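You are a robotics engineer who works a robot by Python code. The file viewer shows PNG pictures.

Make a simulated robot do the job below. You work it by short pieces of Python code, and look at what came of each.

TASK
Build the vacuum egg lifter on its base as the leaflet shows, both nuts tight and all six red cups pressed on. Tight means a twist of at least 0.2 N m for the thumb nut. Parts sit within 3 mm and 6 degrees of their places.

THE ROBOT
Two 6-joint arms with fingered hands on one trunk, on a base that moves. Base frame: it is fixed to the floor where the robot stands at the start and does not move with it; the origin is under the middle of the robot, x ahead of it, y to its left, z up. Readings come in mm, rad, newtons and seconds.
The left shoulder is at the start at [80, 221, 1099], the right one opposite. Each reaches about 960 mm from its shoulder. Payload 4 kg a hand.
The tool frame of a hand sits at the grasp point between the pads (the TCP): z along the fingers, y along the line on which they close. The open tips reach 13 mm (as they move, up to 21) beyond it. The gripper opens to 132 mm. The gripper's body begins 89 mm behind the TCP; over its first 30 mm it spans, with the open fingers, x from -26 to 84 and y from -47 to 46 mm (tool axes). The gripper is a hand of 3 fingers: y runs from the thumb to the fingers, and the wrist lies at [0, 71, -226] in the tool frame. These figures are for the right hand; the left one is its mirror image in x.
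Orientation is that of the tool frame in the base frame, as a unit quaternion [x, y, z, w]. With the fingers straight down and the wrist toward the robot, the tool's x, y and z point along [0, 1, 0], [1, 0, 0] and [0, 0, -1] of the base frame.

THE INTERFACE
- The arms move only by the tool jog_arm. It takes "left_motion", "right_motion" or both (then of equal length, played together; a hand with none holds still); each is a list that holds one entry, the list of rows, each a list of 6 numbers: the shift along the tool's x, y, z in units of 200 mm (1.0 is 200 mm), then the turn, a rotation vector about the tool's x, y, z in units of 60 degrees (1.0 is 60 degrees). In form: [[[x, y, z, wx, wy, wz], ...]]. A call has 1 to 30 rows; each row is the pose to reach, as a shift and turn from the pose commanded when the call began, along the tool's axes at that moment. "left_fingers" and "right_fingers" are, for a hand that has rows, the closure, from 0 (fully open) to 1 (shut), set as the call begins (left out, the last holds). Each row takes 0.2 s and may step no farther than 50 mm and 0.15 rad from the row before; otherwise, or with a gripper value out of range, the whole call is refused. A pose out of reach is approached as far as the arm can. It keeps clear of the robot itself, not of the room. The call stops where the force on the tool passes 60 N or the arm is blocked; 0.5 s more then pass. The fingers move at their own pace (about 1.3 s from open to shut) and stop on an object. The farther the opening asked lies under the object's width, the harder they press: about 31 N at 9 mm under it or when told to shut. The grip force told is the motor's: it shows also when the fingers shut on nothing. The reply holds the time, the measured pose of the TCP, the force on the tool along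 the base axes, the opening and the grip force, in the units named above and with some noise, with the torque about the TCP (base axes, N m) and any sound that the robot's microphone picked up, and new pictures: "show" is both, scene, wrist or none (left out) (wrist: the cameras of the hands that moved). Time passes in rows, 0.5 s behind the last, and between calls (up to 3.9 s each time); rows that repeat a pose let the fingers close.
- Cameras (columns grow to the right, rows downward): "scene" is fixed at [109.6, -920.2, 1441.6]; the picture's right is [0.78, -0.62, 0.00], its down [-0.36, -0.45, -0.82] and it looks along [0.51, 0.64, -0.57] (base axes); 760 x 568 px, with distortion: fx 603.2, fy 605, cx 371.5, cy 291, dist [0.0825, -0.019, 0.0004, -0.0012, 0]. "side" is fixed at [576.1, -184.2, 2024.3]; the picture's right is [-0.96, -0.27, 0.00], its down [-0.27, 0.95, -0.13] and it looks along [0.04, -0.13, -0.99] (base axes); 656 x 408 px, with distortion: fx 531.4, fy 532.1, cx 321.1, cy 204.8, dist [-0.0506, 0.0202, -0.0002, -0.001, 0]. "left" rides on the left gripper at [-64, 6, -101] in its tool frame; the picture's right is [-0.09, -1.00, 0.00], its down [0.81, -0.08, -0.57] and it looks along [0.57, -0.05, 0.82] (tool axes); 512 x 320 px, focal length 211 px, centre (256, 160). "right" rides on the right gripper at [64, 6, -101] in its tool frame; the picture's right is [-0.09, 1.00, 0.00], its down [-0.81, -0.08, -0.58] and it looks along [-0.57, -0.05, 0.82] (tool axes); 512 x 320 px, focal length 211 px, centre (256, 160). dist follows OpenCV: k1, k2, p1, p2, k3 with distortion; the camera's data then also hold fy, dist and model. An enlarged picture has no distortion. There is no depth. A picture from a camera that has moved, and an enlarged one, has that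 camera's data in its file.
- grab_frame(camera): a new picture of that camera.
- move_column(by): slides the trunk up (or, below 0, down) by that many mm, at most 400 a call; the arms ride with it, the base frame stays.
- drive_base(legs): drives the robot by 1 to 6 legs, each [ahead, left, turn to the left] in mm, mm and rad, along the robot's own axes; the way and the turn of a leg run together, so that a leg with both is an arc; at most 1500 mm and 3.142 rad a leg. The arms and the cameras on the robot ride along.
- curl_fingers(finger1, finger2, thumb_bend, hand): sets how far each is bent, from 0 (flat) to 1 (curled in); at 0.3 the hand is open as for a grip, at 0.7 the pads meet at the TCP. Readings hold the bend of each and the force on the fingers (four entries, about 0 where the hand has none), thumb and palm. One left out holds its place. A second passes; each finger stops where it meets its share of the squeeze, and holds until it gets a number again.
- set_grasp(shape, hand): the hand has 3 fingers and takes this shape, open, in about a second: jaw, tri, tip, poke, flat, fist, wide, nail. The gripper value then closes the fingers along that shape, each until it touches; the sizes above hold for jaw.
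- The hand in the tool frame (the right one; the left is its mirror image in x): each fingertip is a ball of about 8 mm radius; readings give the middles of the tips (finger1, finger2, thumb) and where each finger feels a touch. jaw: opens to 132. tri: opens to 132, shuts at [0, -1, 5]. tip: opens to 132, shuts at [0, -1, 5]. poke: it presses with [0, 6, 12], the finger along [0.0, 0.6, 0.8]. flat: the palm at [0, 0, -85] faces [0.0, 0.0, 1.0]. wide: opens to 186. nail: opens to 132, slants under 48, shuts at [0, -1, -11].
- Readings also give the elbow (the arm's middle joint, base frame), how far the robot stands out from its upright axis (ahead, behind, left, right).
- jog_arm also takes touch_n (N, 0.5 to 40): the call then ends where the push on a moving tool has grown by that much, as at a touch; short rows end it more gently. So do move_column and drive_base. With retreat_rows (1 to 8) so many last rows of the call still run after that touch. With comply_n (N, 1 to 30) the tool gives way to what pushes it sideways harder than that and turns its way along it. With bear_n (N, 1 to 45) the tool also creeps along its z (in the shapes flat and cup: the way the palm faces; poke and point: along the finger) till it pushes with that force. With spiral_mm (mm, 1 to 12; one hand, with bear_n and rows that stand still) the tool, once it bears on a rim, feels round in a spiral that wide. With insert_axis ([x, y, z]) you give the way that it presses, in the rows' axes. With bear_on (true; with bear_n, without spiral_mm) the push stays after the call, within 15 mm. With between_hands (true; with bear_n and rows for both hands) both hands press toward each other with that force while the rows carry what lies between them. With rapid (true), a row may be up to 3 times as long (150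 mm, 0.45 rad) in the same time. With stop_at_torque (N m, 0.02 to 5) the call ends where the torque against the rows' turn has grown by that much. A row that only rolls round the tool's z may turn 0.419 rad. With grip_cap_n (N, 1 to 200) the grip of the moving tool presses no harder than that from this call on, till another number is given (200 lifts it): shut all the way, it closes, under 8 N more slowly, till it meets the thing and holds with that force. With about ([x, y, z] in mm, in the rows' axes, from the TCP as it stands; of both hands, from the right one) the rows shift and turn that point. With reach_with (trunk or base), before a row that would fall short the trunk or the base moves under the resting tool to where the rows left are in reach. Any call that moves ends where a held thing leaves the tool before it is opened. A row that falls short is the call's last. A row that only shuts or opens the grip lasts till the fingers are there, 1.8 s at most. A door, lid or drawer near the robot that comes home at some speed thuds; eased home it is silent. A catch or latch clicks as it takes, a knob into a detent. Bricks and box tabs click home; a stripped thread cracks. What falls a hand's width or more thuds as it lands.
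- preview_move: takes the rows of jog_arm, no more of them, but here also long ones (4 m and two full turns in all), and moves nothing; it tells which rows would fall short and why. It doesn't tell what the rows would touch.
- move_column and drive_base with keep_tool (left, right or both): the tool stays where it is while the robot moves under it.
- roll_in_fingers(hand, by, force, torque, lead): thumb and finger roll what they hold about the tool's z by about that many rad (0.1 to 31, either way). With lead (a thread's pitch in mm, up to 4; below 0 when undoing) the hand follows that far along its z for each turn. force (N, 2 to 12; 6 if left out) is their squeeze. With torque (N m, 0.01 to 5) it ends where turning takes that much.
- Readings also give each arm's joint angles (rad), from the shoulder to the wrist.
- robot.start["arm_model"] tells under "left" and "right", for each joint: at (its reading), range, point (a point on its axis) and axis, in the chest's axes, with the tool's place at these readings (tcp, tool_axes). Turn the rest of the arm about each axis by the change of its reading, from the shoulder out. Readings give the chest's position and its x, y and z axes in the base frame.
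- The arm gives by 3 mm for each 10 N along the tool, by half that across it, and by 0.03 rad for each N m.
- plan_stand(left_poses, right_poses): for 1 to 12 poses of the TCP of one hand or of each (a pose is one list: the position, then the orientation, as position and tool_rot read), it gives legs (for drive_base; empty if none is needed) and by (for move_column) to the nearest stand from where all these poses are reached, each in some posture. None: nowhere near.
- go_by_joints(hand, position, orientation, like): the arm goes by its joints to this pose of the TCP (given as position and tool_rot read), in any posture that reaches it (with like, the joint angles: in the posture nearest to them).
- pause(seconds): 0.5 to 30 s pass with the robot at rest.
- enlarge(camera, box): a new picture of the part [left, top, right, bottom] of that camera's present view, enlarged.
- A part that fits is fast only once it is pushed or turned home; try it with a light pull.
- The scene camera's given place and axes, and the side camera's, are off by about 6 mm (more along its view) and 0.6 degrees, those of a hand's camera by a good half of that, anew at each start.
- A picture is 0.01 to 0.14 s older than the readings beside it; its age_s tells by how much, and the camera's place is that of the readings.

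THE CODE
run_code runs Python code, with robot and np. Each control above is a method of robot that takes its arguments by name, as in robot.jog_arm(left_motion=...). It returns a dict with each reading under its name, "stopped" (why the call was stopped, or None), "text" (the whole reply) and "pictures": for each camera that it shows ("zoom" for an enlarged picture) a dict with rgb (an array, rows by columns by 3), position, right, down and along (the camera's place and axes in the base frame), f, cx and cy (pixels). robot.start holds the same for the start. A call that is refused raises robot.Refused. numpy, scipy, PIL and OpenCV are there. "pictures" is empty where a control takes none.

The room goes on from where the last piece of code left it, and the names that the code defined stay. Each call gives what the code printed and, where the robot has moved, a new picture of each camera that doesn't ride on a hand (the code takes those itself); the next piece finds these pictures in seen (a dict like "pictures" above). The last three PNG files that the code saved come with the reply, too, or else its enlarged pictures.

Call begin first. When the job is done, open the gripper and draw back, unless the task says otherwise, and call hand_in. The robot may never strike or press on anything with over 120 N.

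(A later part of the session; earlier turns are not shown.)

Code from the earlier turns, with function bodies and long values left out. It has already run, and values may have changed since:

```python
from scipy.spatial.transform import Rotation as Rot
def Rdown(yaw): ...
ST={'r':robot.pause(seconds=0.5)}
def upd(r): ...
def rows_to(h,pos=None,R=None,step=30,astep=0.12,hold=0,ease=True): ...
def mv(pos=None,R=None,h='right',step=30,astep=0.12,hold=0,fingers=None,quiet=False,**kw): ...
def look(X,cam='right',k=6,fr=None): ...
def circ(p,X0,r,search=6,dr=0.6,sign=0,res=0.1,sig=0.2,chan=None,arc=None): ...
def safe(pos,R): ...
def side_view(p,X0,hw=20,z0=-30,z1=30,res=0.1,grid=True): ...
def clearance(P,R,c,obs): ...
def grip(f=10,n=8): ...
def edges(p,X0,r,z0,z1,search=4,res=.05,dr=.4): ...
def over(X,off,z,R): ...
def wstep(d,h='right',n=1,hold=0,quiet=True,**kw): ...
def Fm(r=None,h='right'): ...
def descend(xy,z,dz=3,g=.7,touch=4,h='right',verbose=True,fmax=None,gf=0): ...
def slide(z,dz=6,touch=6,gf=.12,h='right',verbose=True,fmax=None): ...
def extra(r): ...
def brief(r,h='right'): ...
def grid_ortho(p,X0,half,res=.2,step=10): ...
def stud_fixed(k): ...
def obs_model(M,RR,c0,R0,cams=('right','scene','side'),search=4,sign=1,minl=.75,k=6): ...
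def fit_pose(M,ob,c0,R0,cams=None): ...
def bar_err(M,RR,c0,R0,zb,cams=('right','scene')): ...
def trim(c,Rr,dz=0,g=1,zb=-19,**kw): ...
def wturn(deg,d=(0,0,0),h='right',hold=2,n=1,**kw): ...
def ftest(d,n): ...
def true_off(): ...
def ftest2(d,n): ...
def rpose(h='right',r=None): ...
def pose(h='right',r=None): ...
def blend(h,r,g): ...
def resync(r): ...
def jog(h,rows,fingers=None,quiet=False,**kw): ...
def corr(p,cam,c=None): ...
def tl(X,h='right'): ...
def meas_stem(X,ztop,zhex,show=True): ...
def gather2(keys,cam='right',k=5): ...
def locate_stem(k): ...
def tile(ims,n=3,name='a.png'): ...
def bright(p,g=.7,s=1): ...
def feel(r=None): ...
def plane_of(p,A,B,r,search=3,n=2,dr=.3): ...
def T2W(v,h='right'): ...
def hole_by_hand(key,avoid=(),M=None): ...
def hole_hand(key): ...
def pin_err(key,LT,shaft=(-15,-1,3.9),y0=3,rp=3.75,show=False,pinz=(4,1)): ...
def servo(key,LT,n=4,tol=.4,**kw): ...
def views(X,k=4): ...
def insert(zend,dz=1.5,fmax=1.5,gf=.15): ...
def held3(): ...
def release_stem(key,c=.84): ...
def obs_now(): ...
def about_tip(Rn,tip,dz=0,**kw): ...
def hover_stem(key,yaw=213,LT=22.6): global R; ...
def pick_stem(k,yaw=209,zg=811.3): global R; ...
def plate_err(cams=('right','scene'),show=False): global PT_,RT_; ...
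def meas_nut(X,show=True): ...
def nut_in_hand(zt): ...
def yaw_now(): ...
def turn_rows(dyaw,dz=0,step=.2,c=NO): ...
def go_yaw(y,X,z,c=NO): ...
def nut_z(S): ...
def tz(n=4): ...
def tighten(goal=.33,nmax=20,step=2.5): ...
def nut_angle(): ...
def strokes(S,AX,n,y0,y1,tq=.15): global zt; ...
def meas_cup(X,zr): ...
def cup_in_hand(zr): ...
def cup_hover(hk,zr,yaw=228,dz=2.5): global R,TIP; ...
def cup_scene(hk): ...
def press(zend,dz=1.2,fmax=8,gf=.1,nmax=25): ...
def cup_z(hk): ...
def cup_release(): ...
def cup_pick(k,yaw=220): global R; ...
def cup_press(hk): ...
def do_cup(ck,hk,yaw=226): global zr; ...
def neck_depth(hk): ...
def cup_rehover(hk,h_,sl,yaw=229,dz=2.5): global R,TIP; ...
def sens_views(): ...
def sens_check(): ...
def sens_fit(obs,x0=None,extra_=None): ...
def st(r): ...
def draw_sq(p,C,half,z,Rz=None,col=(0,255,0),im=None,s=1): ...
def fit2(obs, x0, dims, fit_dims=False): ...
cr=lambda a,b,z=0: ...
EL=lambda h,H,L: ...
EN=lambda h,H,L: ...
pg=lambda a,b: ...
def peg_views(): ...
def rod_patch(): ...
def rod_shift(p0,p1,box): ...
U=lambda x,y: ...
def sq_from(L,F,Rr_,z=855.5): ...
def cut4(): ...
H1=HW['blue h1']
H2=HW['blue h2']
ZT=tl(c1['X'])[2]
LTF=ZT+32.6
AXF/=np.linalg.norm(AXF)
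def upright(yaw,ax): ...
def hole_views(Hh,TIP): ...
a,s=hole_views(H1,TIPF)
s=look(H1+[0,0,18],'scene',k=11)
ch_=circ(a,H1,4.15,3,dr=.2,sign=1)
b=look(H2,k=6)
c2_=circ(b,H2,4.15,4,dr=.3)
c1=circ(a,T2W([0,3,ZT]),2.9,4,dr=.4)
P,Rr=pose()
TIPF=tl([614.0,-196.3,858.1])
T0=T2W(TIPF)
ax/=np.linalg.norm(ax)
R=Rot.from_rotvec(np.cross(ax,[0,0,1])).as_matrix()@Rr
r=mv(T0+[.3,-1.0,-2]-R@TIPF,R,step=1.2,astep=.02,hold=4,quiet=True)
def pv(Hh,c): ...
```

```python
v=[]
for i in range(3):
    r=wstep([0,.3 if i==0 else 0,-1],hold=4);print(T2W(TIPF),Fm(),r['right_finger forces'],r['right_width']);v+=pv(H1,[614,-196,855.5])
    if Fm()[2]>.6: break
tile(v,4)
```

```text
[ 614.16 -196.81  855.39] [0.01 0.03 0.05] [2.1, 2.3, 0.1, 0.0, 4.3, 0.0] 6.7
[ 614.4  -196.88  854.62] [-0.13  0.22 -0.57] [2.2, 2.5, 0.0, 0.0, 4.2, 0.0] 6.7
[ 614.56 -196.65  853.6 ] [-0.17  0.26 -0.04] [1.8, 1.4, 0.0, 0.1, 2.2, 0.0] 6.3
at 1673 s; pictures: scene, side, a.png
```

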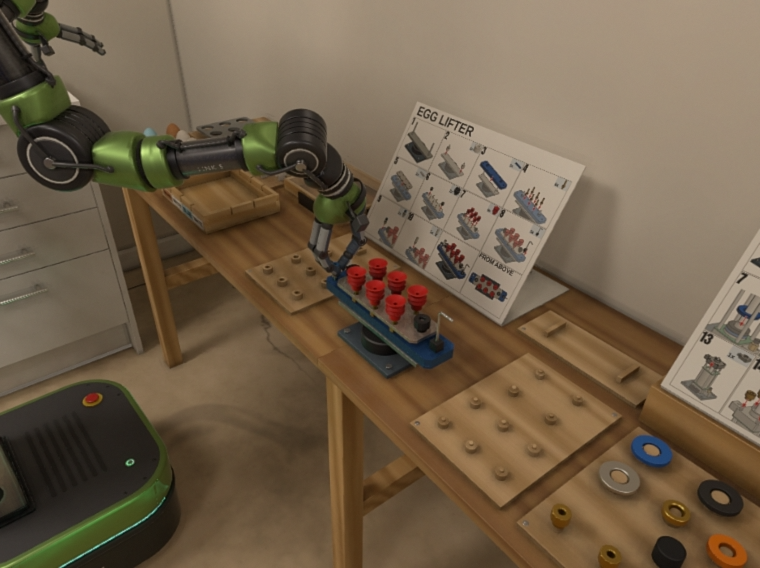

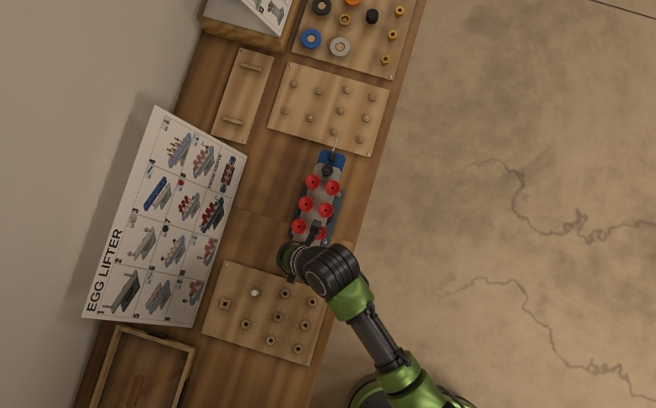

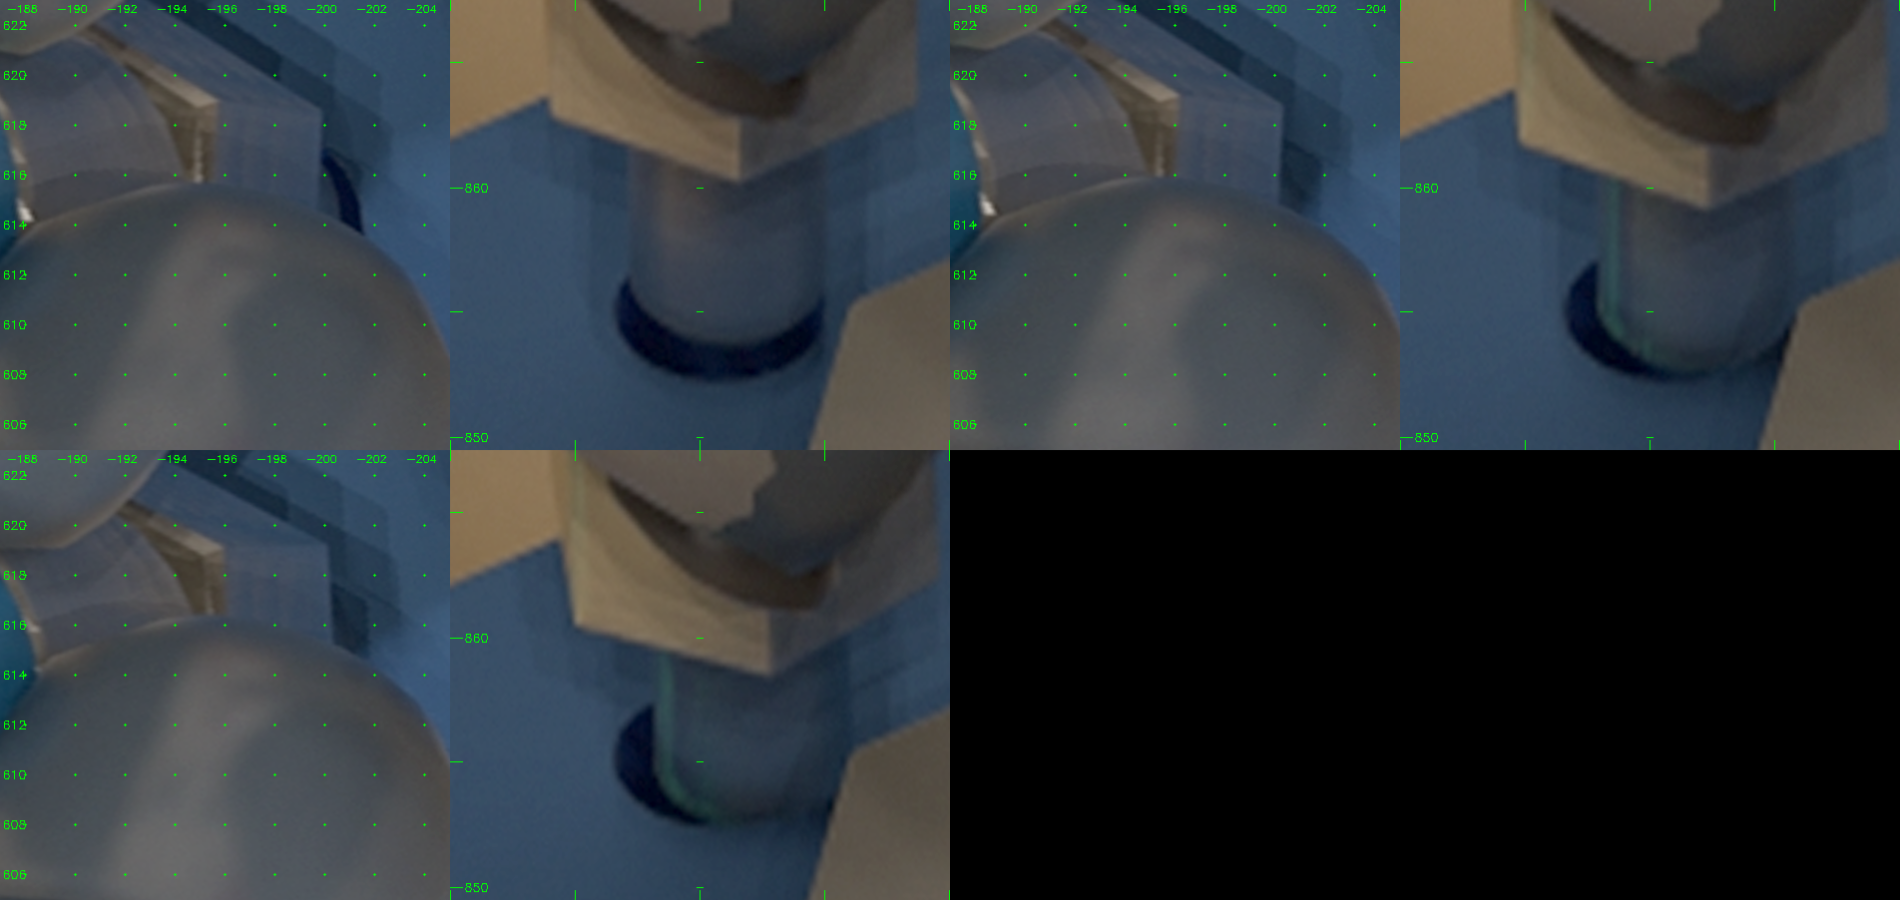

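```python
r=wstep([0,0,8],n=4,hold=1);r=wstep([0,0,-4],n=2,hold=4);feel();print(T2W(TIPF))
def fit_views(Hh=H1):
    a=look(T2W([0,2,14]),k=6);s=look(Hh+[0,0,18],'scene',k=11);b=look(H2,k=6)
    c2_=circ(b,H2,4.15,4,dr=.3);c1=circ(a,T2W([0,3,ZT]),2.9,4,dr=.4)
    print('h2 by hand',c2_['X']-H2,round(c2_['r'],2),c2_['inl'],'bore',c1['X'],tl(c1['X']),round(c1['r'],2),round(c1['inl'],2),'cam',a['position'])
    tile([grid_ortho(a,[613,-194,855.5],13,.04,2),side_view(s,Hh,14,-7,45,res=.08),bright(a)],3);return a,s,c1,c2_
a,s,c1,c2_=fit_views()
```

```text
tips [[11.9, 8.9, 3.8], [-12.5, 7.9, 3.2], [-1.0, -7.4, 2.5]] f [1.8, 1.2, 0.0, 0.1, 2.2, 0.1] touch [[6.6, 6.6, 3.4], [-5.4, 6.2, 2.9], [0.6, -2.6, 1.9]] w 6.6 F [-0.26 -0.12 -0.31]
[ 614.66 -196.61  857.58]
h2 by hand [ 0.59 -1.09  0.  ] 4.18 1.0 bore [ 613.3  -196.92  890.21] [ 0.1   4.33 -1.79] 3.04 0.82 cam [ 614.16 -261.79  989.58]
at 1676 s; pictures: scene, side, a.png
```

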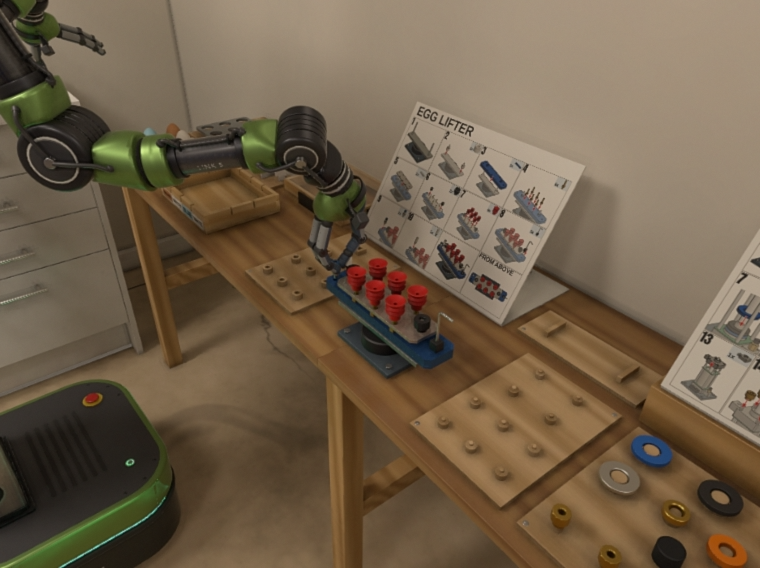

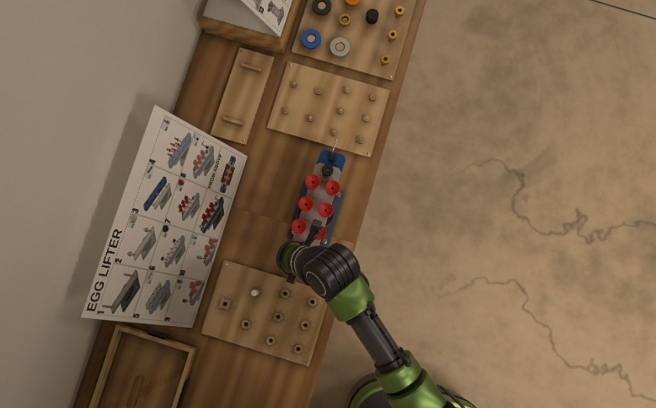

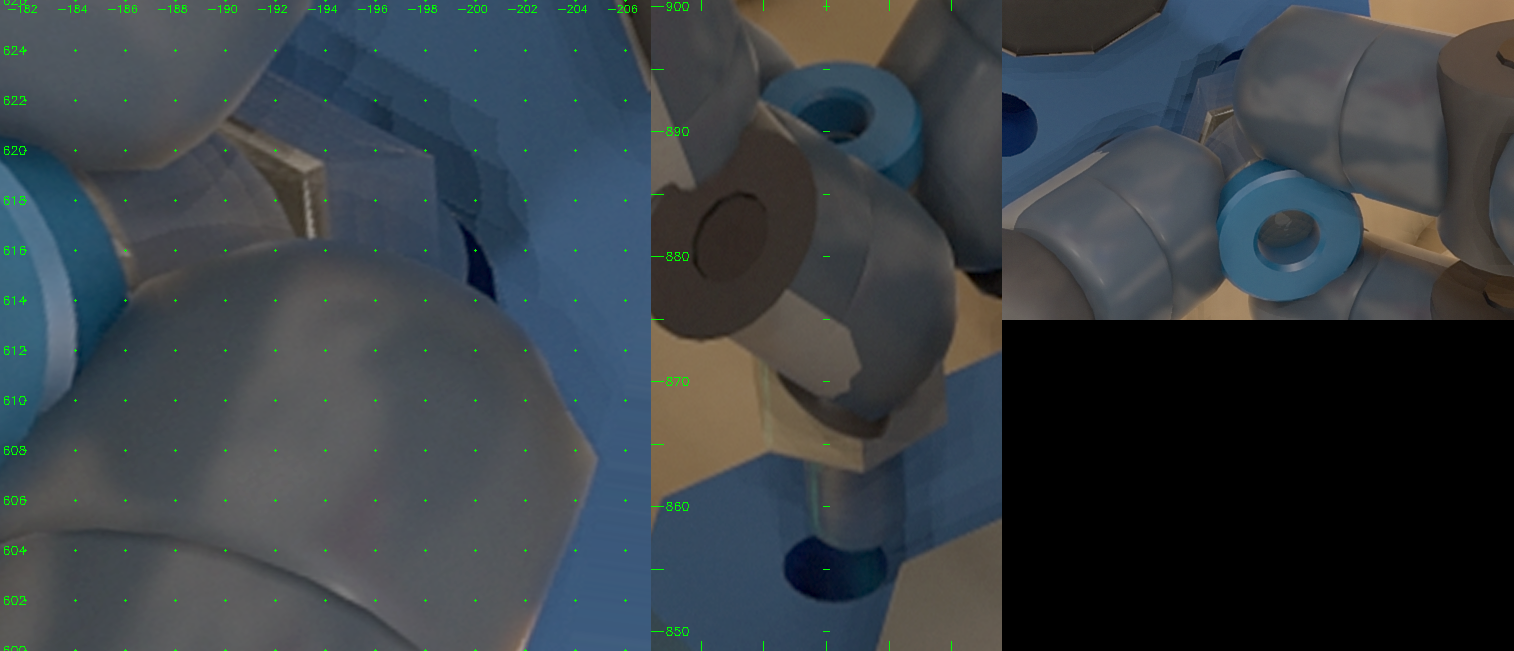

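```python
P,Rr=pose();TIPF=tl([615.8,-197.3,857.6]);T0=T2W(TIPF)
ax=np.array([-.072,-.005,1]);ax/=np.linalg.norm(ax);R=Rot.from_rotvec(np.cross(ax,[0,0,1])).as_matrix()@Rr
mv(T0+[-2.05,.15,7]-R@TIPF,R,step=3,astep=.02,hold=1,quiet=True)
r=wstep([0,0,-8],n=4,hold=4);feel();print(T2W(TIPF))
a,s,c1,c2_=fit_views()
```

```text
tips [[11.8, 8.0, 5.0], [-11.6, 9.5, 5.7], [-0.3, -10.8, 4.2]] f [1.0, 0.9, 0.0, 0.0, 0.1, 0.1] touch [[5.8, 7.2, 3.8], [-5.5, 7.1, 4.9], None] w 2.6 F [0.44 0.06 0.01]
[ 613.43 -197.08  856.91]
h2 by hand [1.37 0.17 0.  ] 4.21 1.0 bore [ 614.05 -196.94  889.52] [ 0.44  3.51 -1.81] 3.09 0.79 cam [ 621.23 -260.84  989.03]
at 1680 s; pictures: scene, side, a.png
```

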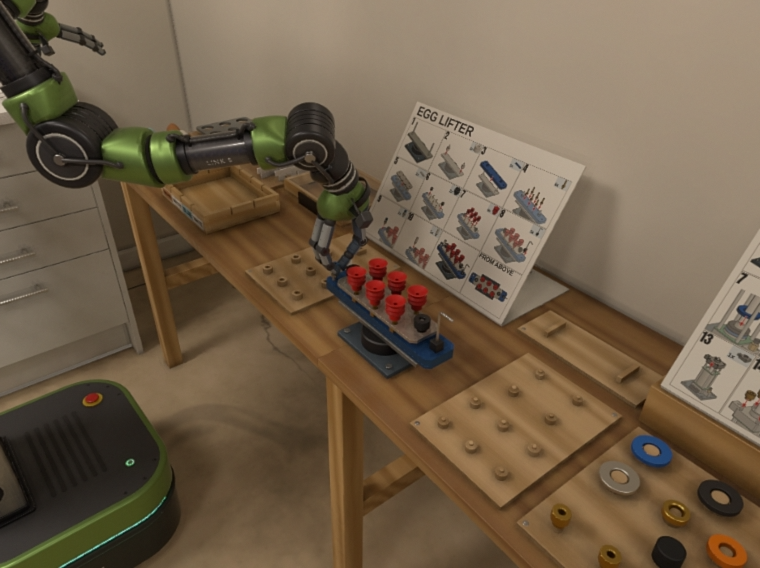

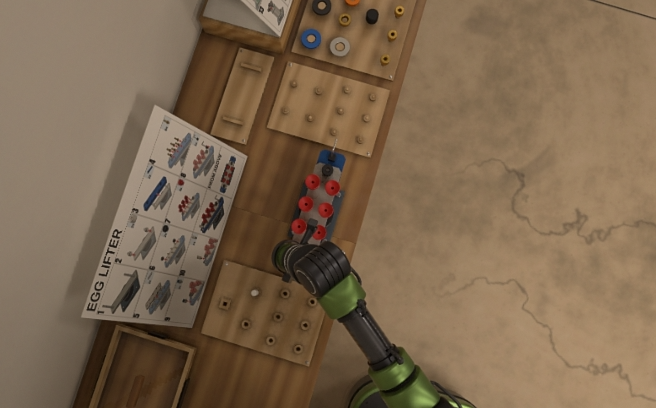

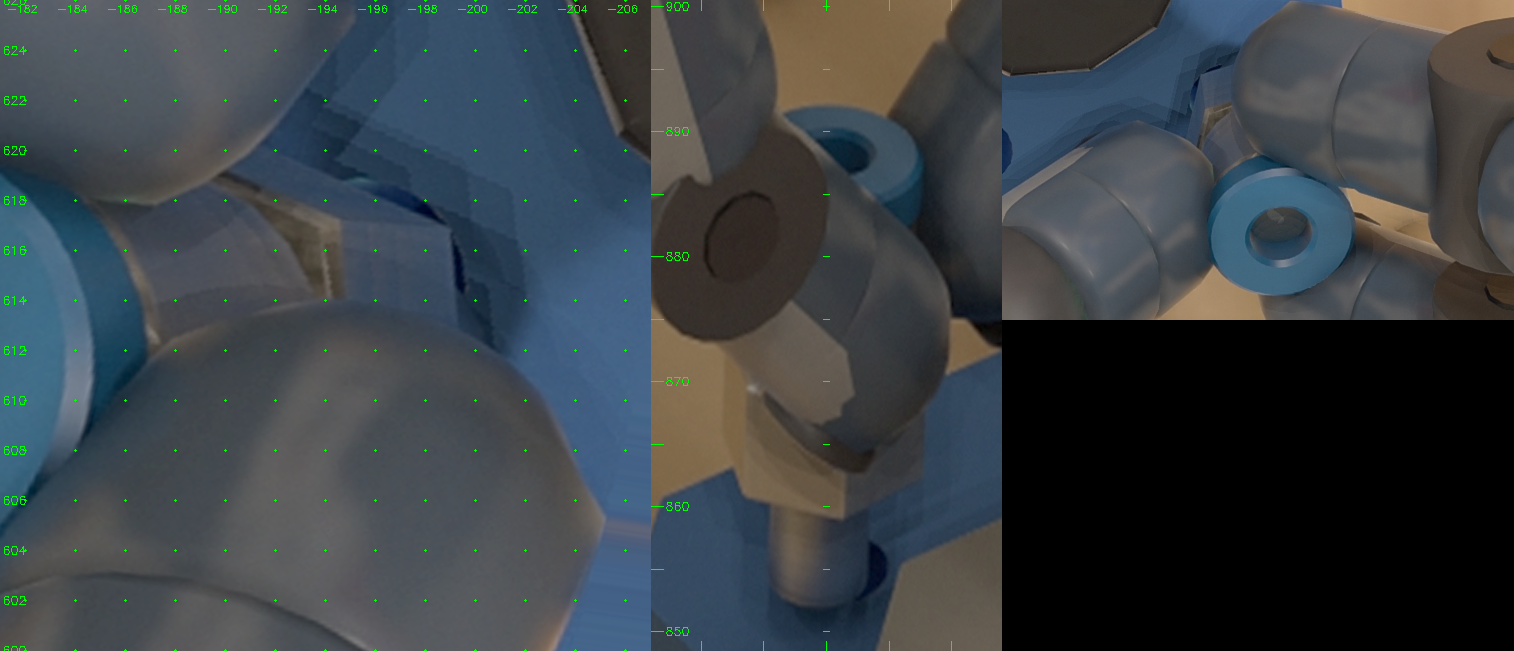

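```python
print(ST['r']['right_bend'],ST['r']['right_gripper_force'])
r=robot.curl_fingers(thumb_bend=.705,hand='right');upd(r);print(r['right_bend'],r['right_fingertips'],r['right_finger forces'],r['right_touch'],r['right_wrist_force'],r['right_width'])
a,s,c1,c2_=fit_views()
```

```text
[0.7, 0.69, 0.69] 1.0
[0.7, 0.69, 0.69] [[11.8, 8.0, 5.0], [-12.2, 9.2, 5.9], [-0.3, -10.8, 4.2]] [1.0, 0.9, 0.0, 0.1, 0.2, 0.0] [[5.4, 6.8, 4.2], [-6.1, 6.9, 4.3], None] [0.0, 0.6, 0.3] 6.9
h2 by hand [1.33 0.16 0.  ] 4.21 1.0 bore [ 613.95 -197.06  889.52] [ 0.57  3.59 -1.8 ] 3.12 0.86 cam [ 621.23 -260.84  989.03]
at 1681 s; pictures: scene, side, a.png
```

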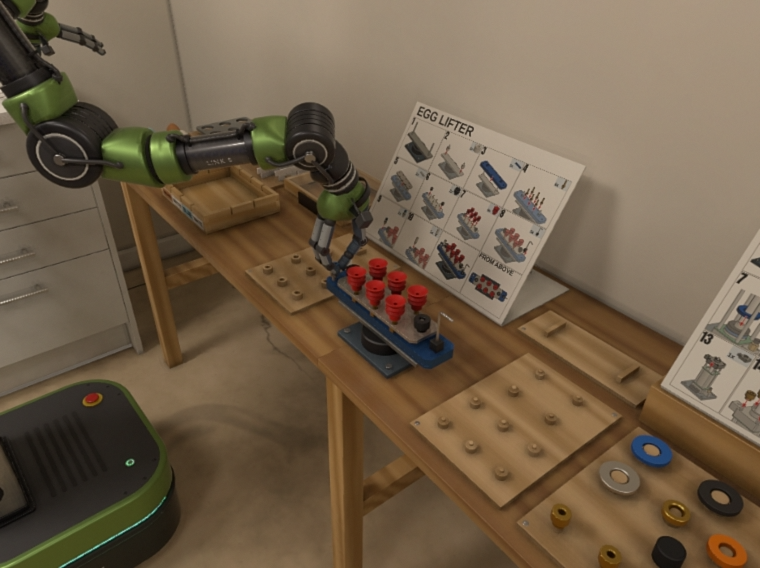

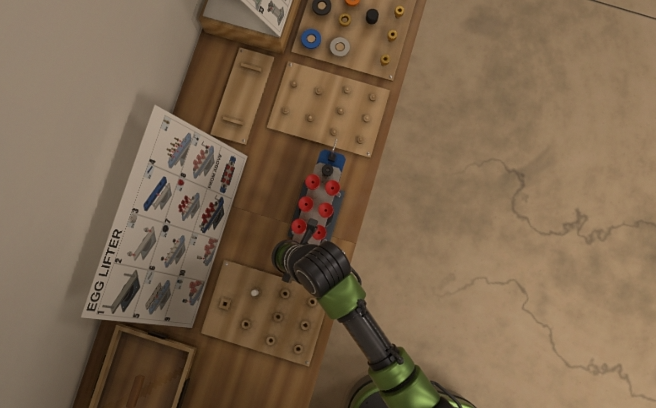

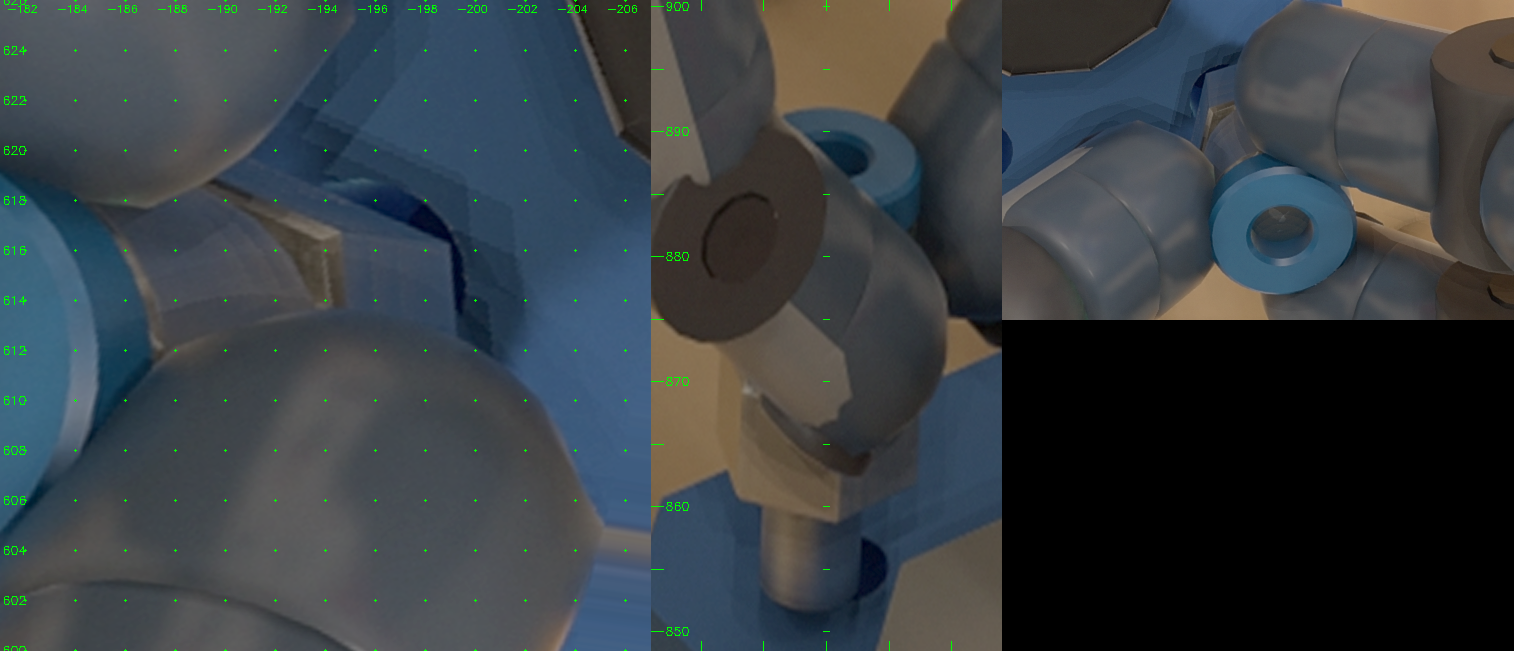

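```python
r=robot.curl_fingers(thumb_bend=.725,hand='right');upd(r);print(r['right_bend'],r['right_fingertips'],r['right_finger forces'],r['right_touch'],r['right_wrist_force'],r['right_width'],r['text'][:150])
a,s,c1,c2_=fit_views()
```

```text
[0.68, 0.68, 0.71] [[11.8, 9.9, 5.9], [-11.8, 10.6, 6.7], [-0.6, -4.5, 2.8]] [2.0, 2.0, 0.0, 0.0, 3.0, 0.0] [[6.6, 9.1, 5.4], [-7.4, 9.5, 4.4], [-0.5, 0.6, 4.1]] [0.0, 1.0, 0.0] 4.4 clock: 1681.5
left_position: [519.0, 766.0, 1030.3]
left_tool_rot: [0.763, 0.542, 0.351, 0.018]
left_wrist_force: [0.1, -0.1, 0.1]
left_mean force: [0
h2 by hand [1.32 0.15 0.  ] 4.2 1.0 bore [ 610.5  -196.62  889.52] [ 0.44  7.04 -1.34] 3.0 0.81 cam [ 621.23 -260.84  989.03]
at 1682 s; pictures: scene, side, a.png
```

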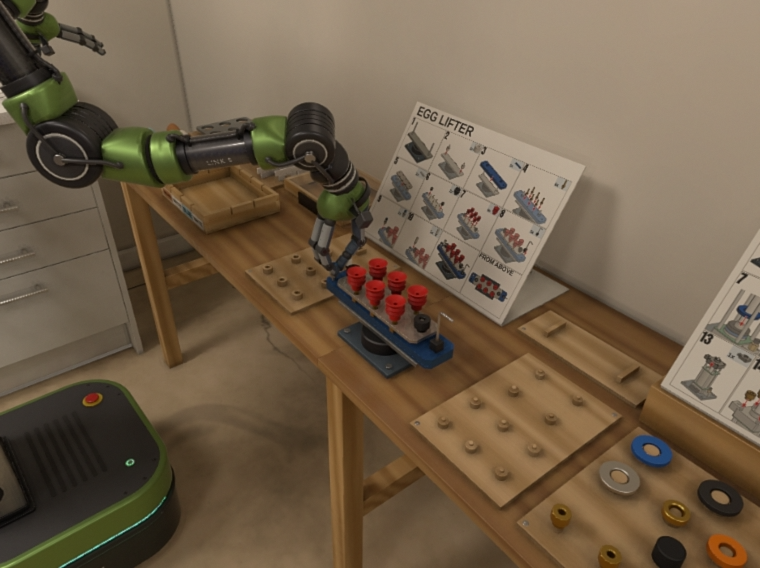

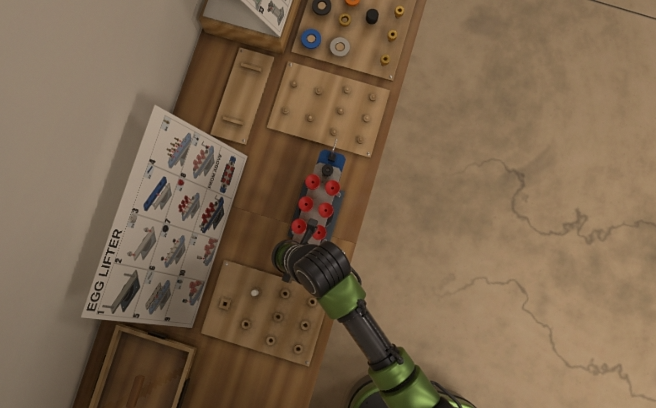

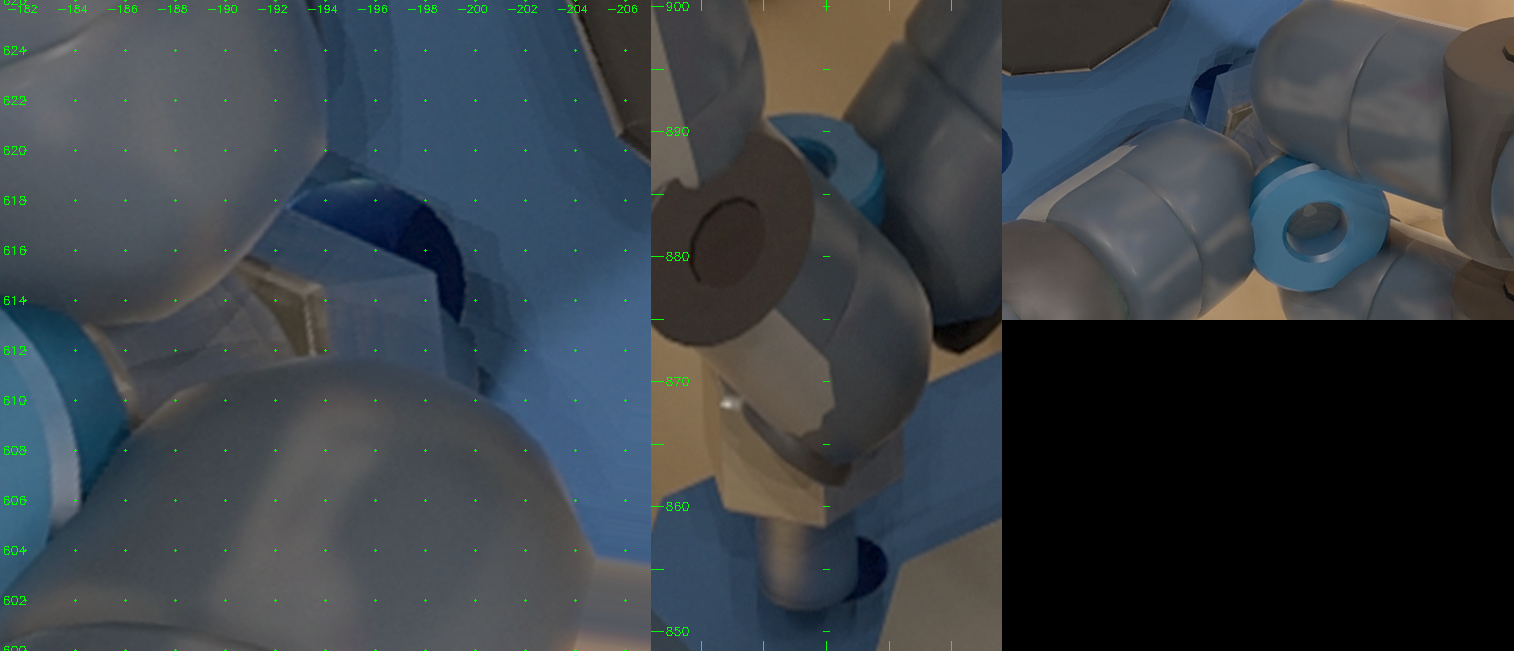

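```python
P,Rr=pose();TIPF=tl([611.9,-196.3,857.0]);T0=T2W(TIPF)
def gs(r): print('  ',r['right_fingertips'],r['right_finger forces'])
r=jog('right',rows_to('right',P+[0,0,5],Rr,2,.1,1),quiet=True);gs(r)
R=Rot.from_euler('z',-9,degrees=True).as_matrix()@Rot.from_rotvec([0,.03,0]).as_matrix()@Rr
r=mv(T0+[2.6,-.3,9]-R@TIPF,R,step=3,astep=.04,hold=1,quiet=True);gs(r)
r=wstep([0,0,-5.5],n=3,hold=4);feel();print(T2W(TIPF))
def fit_views(Hh=H1):
    a=look(T2W([0,5,14]),k=6);s=look(Hh+[0,0,18],'scene',k=11);b=look(H2,k=6)
    c2_=circ(b,H2,4.15,4,dr=.3);c1=circ(a,T2W([0,6.5,ZT]),2.9,4,dr=.4)
    print('h2 by hand',c2_['X']-H2,round(c2_['r'],2),c2_['inl'],'bore',c1['X'],tl(c1['X']),round(c1['r'],2),round(c1['inl'],2),'cam',a['position'])
    tile([grid_ortho(a,[613,-194,855.5],13,.04,2),side_view(s,Hh,14,-7,45,res=.08),bright(a)],3);return a,s,c1,c2_
a,s,c1,c2_=fit_views()
```

```text
[[11.8, 10.9, 6.0], [-11.9, 12.5, 6.9], [-0.6, -4.5, 2.8]] [2.1, 2.1, 0.1, 0.1, 3.1, 0.0]
   [[11.8, 10.9, 6.0], [-11.9, 12.5, 6.9], [-0.6, -4.5, 2.8]] [2.1, 2.1, 0.1, 0.0, 3.1, 0.0]
tips [[11.8, 10.9, 6.0], [-11.9, 12.5, 6.9], [-0.6, -4.5, 2.8]] f [2.1, 2.1, 0.1, 0.0, 3.1, 0.1] touch [[6.2, 8.7, 5.1], [-6.9, 10.4, 5.1], [0.3, 1.0, 3.5]] w 4.3 F [-0.01  0.05 -0.59]
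[ 614.68 -196.73  860.77]
h2 by hand [ 0.45 -1.75  0.  ] 4.16 1.0 bore [ 613.47 -197.07  893.76] [ 0.69  7.8  -1.66] 2.91 0.81 cam [ 617.79 -262.64  992.41]
at 1685 s; pictures: scene, side, a.png
```

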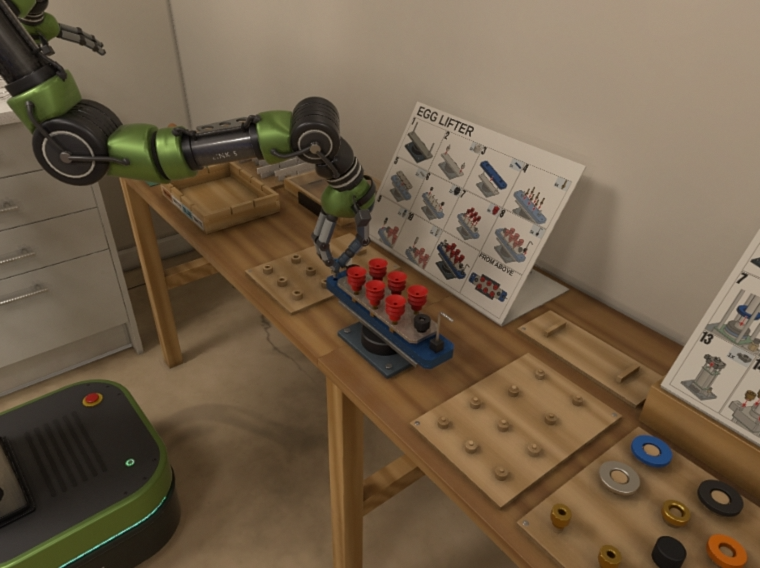

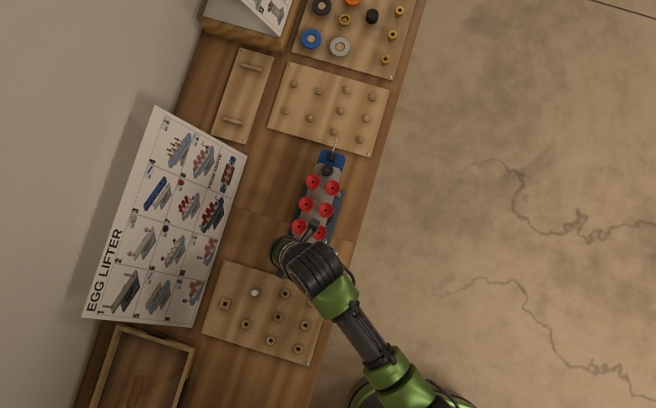

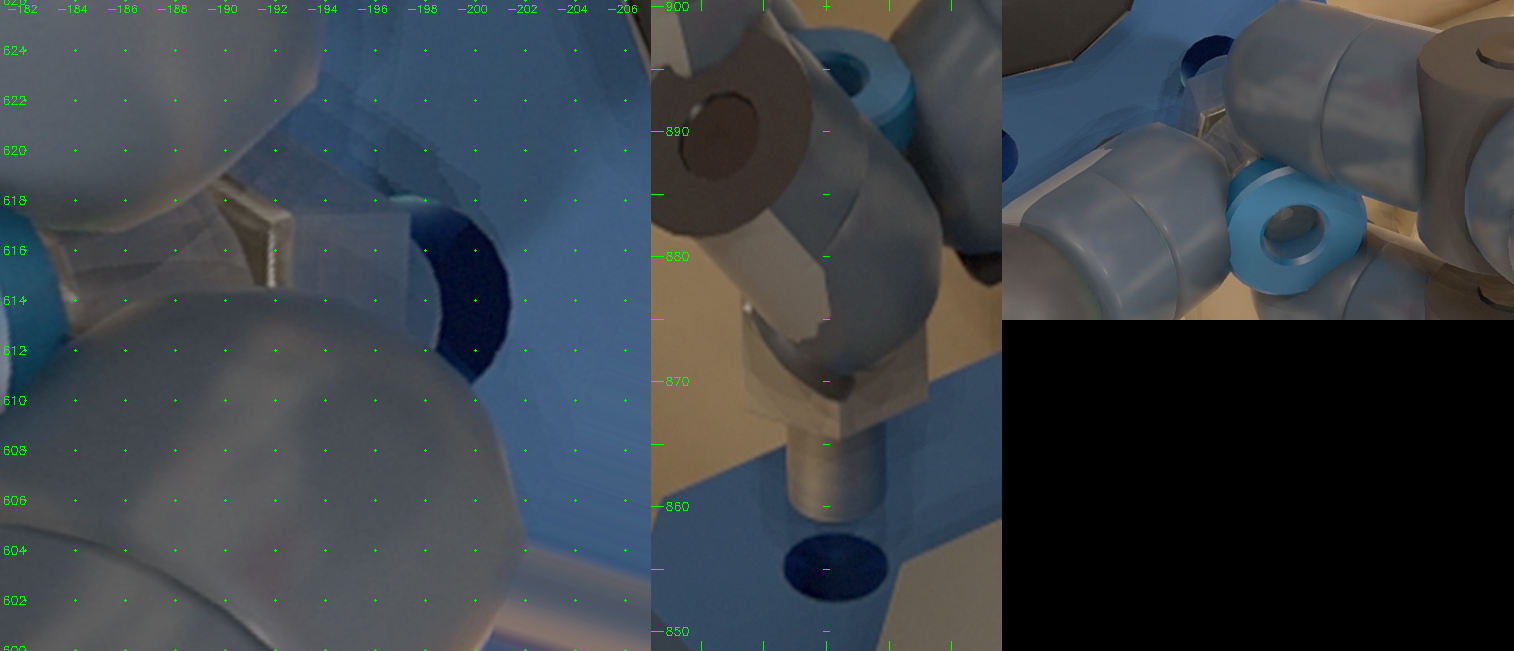

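```python
r=wstep([0,.1,-4.5],n=3,hold=4);gs(r);print(T2W(TIPF),Fm())
tile(pv(H1,[614,-196,855.5]),2)
```

```text
[[11.8, 10.9, 6.0], [-11.9, 12.5, 6.9], [-0.6, -4.5, 2.8]] [2.2, 1.9, 0.0, 0.0, 3.1, 0.1]
[ 614.64 -197.12  856.07] [-0.03  0.04 -0.22]
at 1687 s; pictures: scene, side, a.png
```

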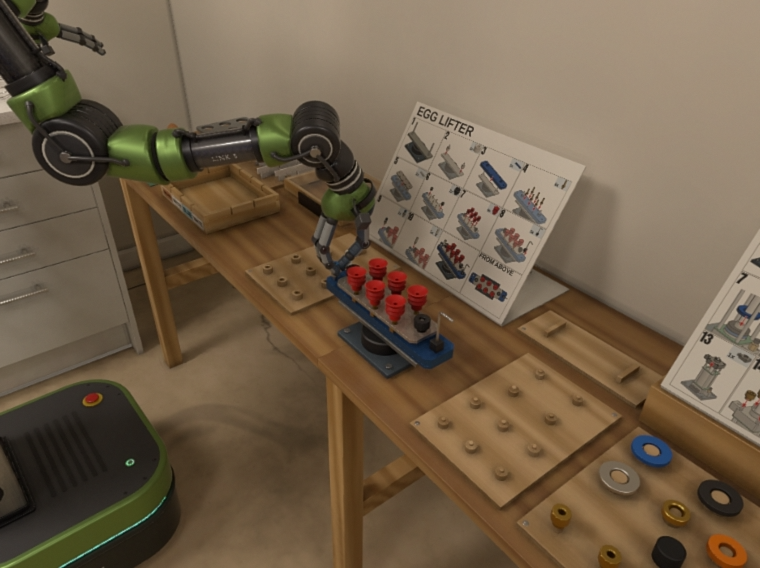

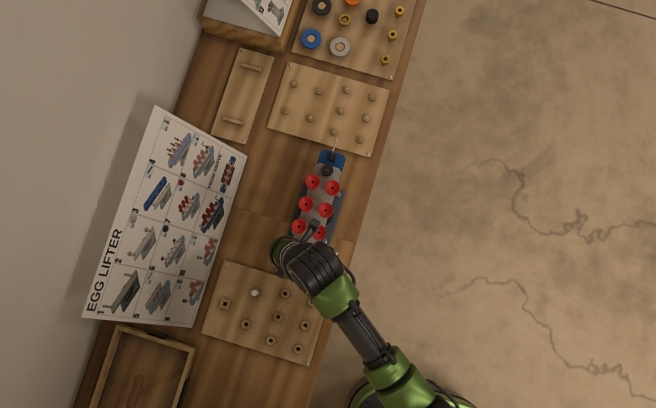

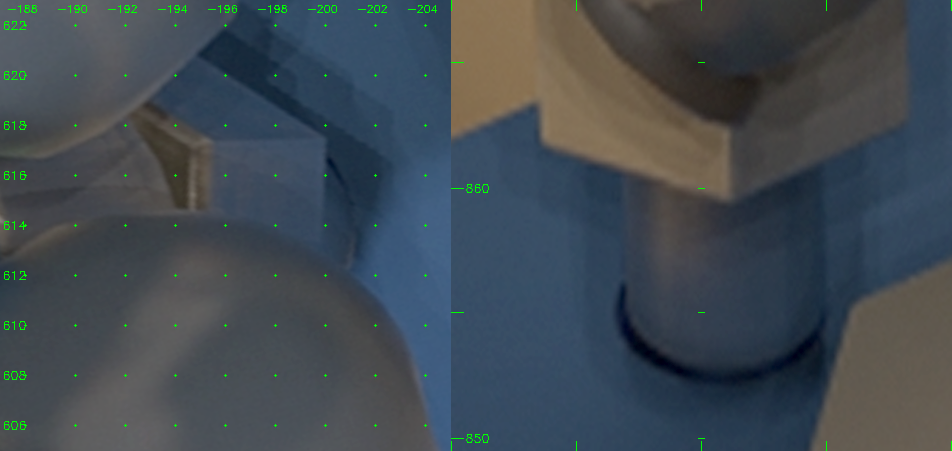

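```python
r=wstep([.2,.45,0],hold=4);gs(r);print(T2W(TIPF),Fm())
tile(pv(H1,[614,-196,855.5]),2)
```

```text
[[11.8, 10.9, 6.0], [-11.9, 12.5, 6.9], [-0.6, -4.5, 2.8]] [2.0, 2.0, 0.0, 0.0, 3.0, 0.0]
[ 614.76 -197.16  855.94] [-0.36  0.18 -0.44]
at 1688 s; pictures: scene, side, a.png
```

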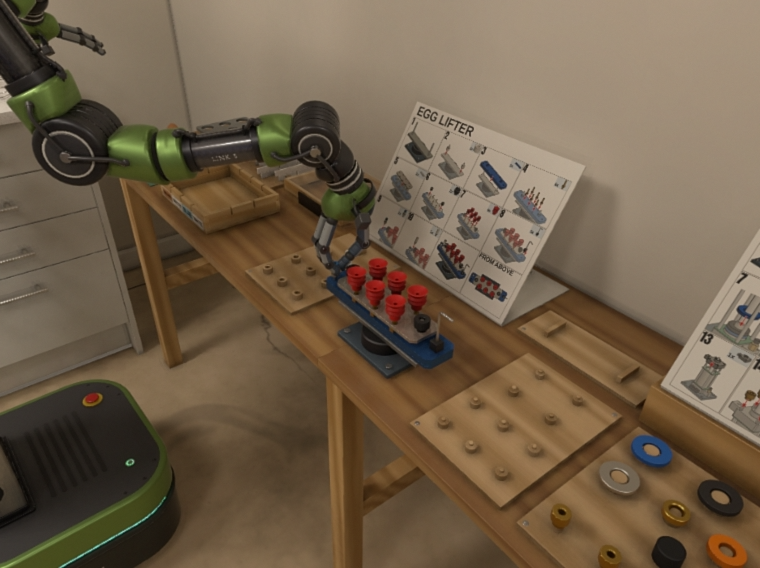

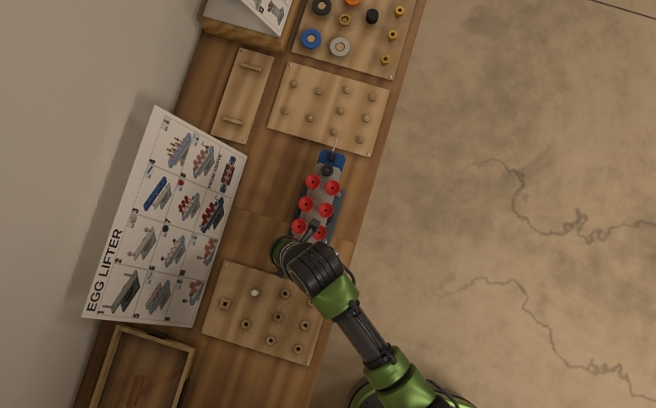

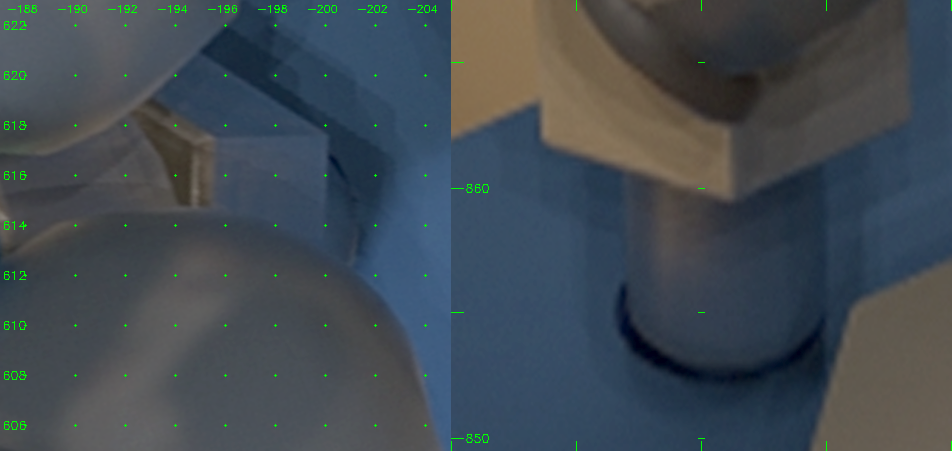

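```python
r=wstep([.1,.4,0],hold=4);gs(r);print(T2W(TIPF),Fm())
tile(pv(H1,[614,-196,855.5]),2)
```

```text
[[11.8, 10.9, 6.0], [-11.9, 12.5, 6.9], [-0.6, -4.5, 2.8]] [2.1, 2.1, 0.0, 0.0, 3.0, 0.0]
[ 614.78 -197.23  855.84] [-0.1  -0.27 -0.46]
at 1689 s; pictures: scene, side, a.png
```

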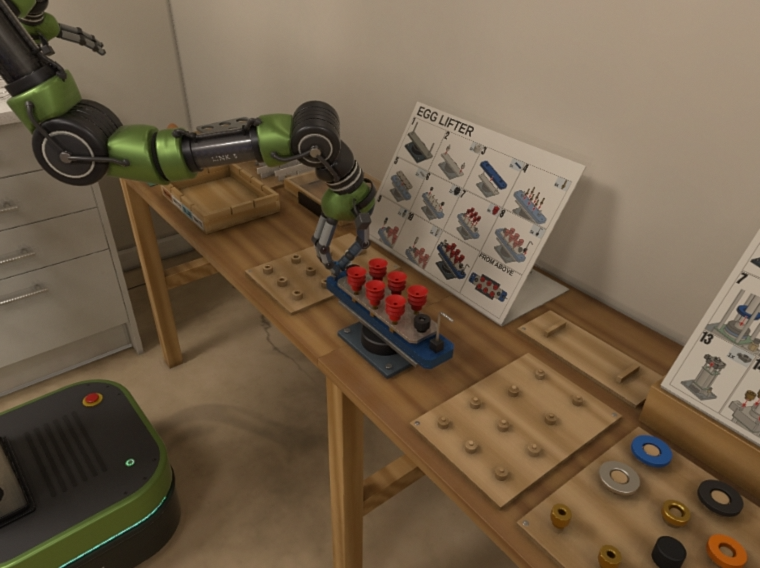

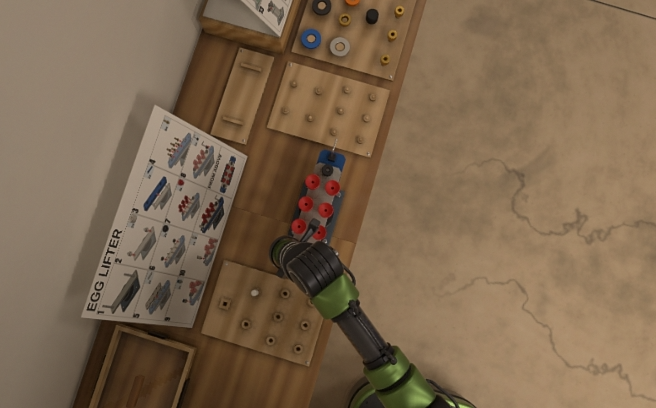

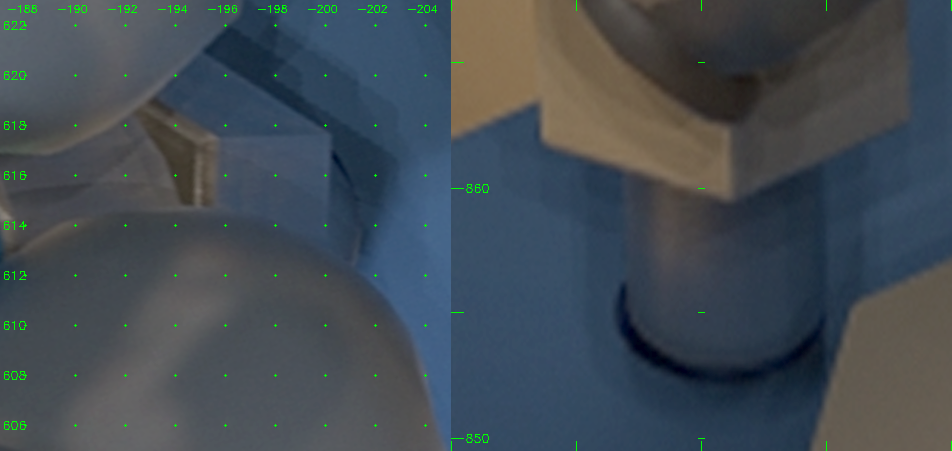

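```python
r=wstep([0,-.35,2.6],n=1,hold=2);r=wstep([0,0,-2.6],n=1,hold=4);gs(r);print(T2W(TIPF),Fm())
tile(pv(H1,[614,-196,855.5]),2)
```

```text
[[11.8, 10.9, 6.0], [-11.9, 12.5, 6.9], [-0.6, -4.5, 2.8]] [2.1, 2.1, 0.0, 0.0, 2.9, 0.0]
[ 615.09 -197.07  855.7 ] [ 0.38 -0.02 -0.3 ]
at 1691 s; pictures: scene, side, a.png
```

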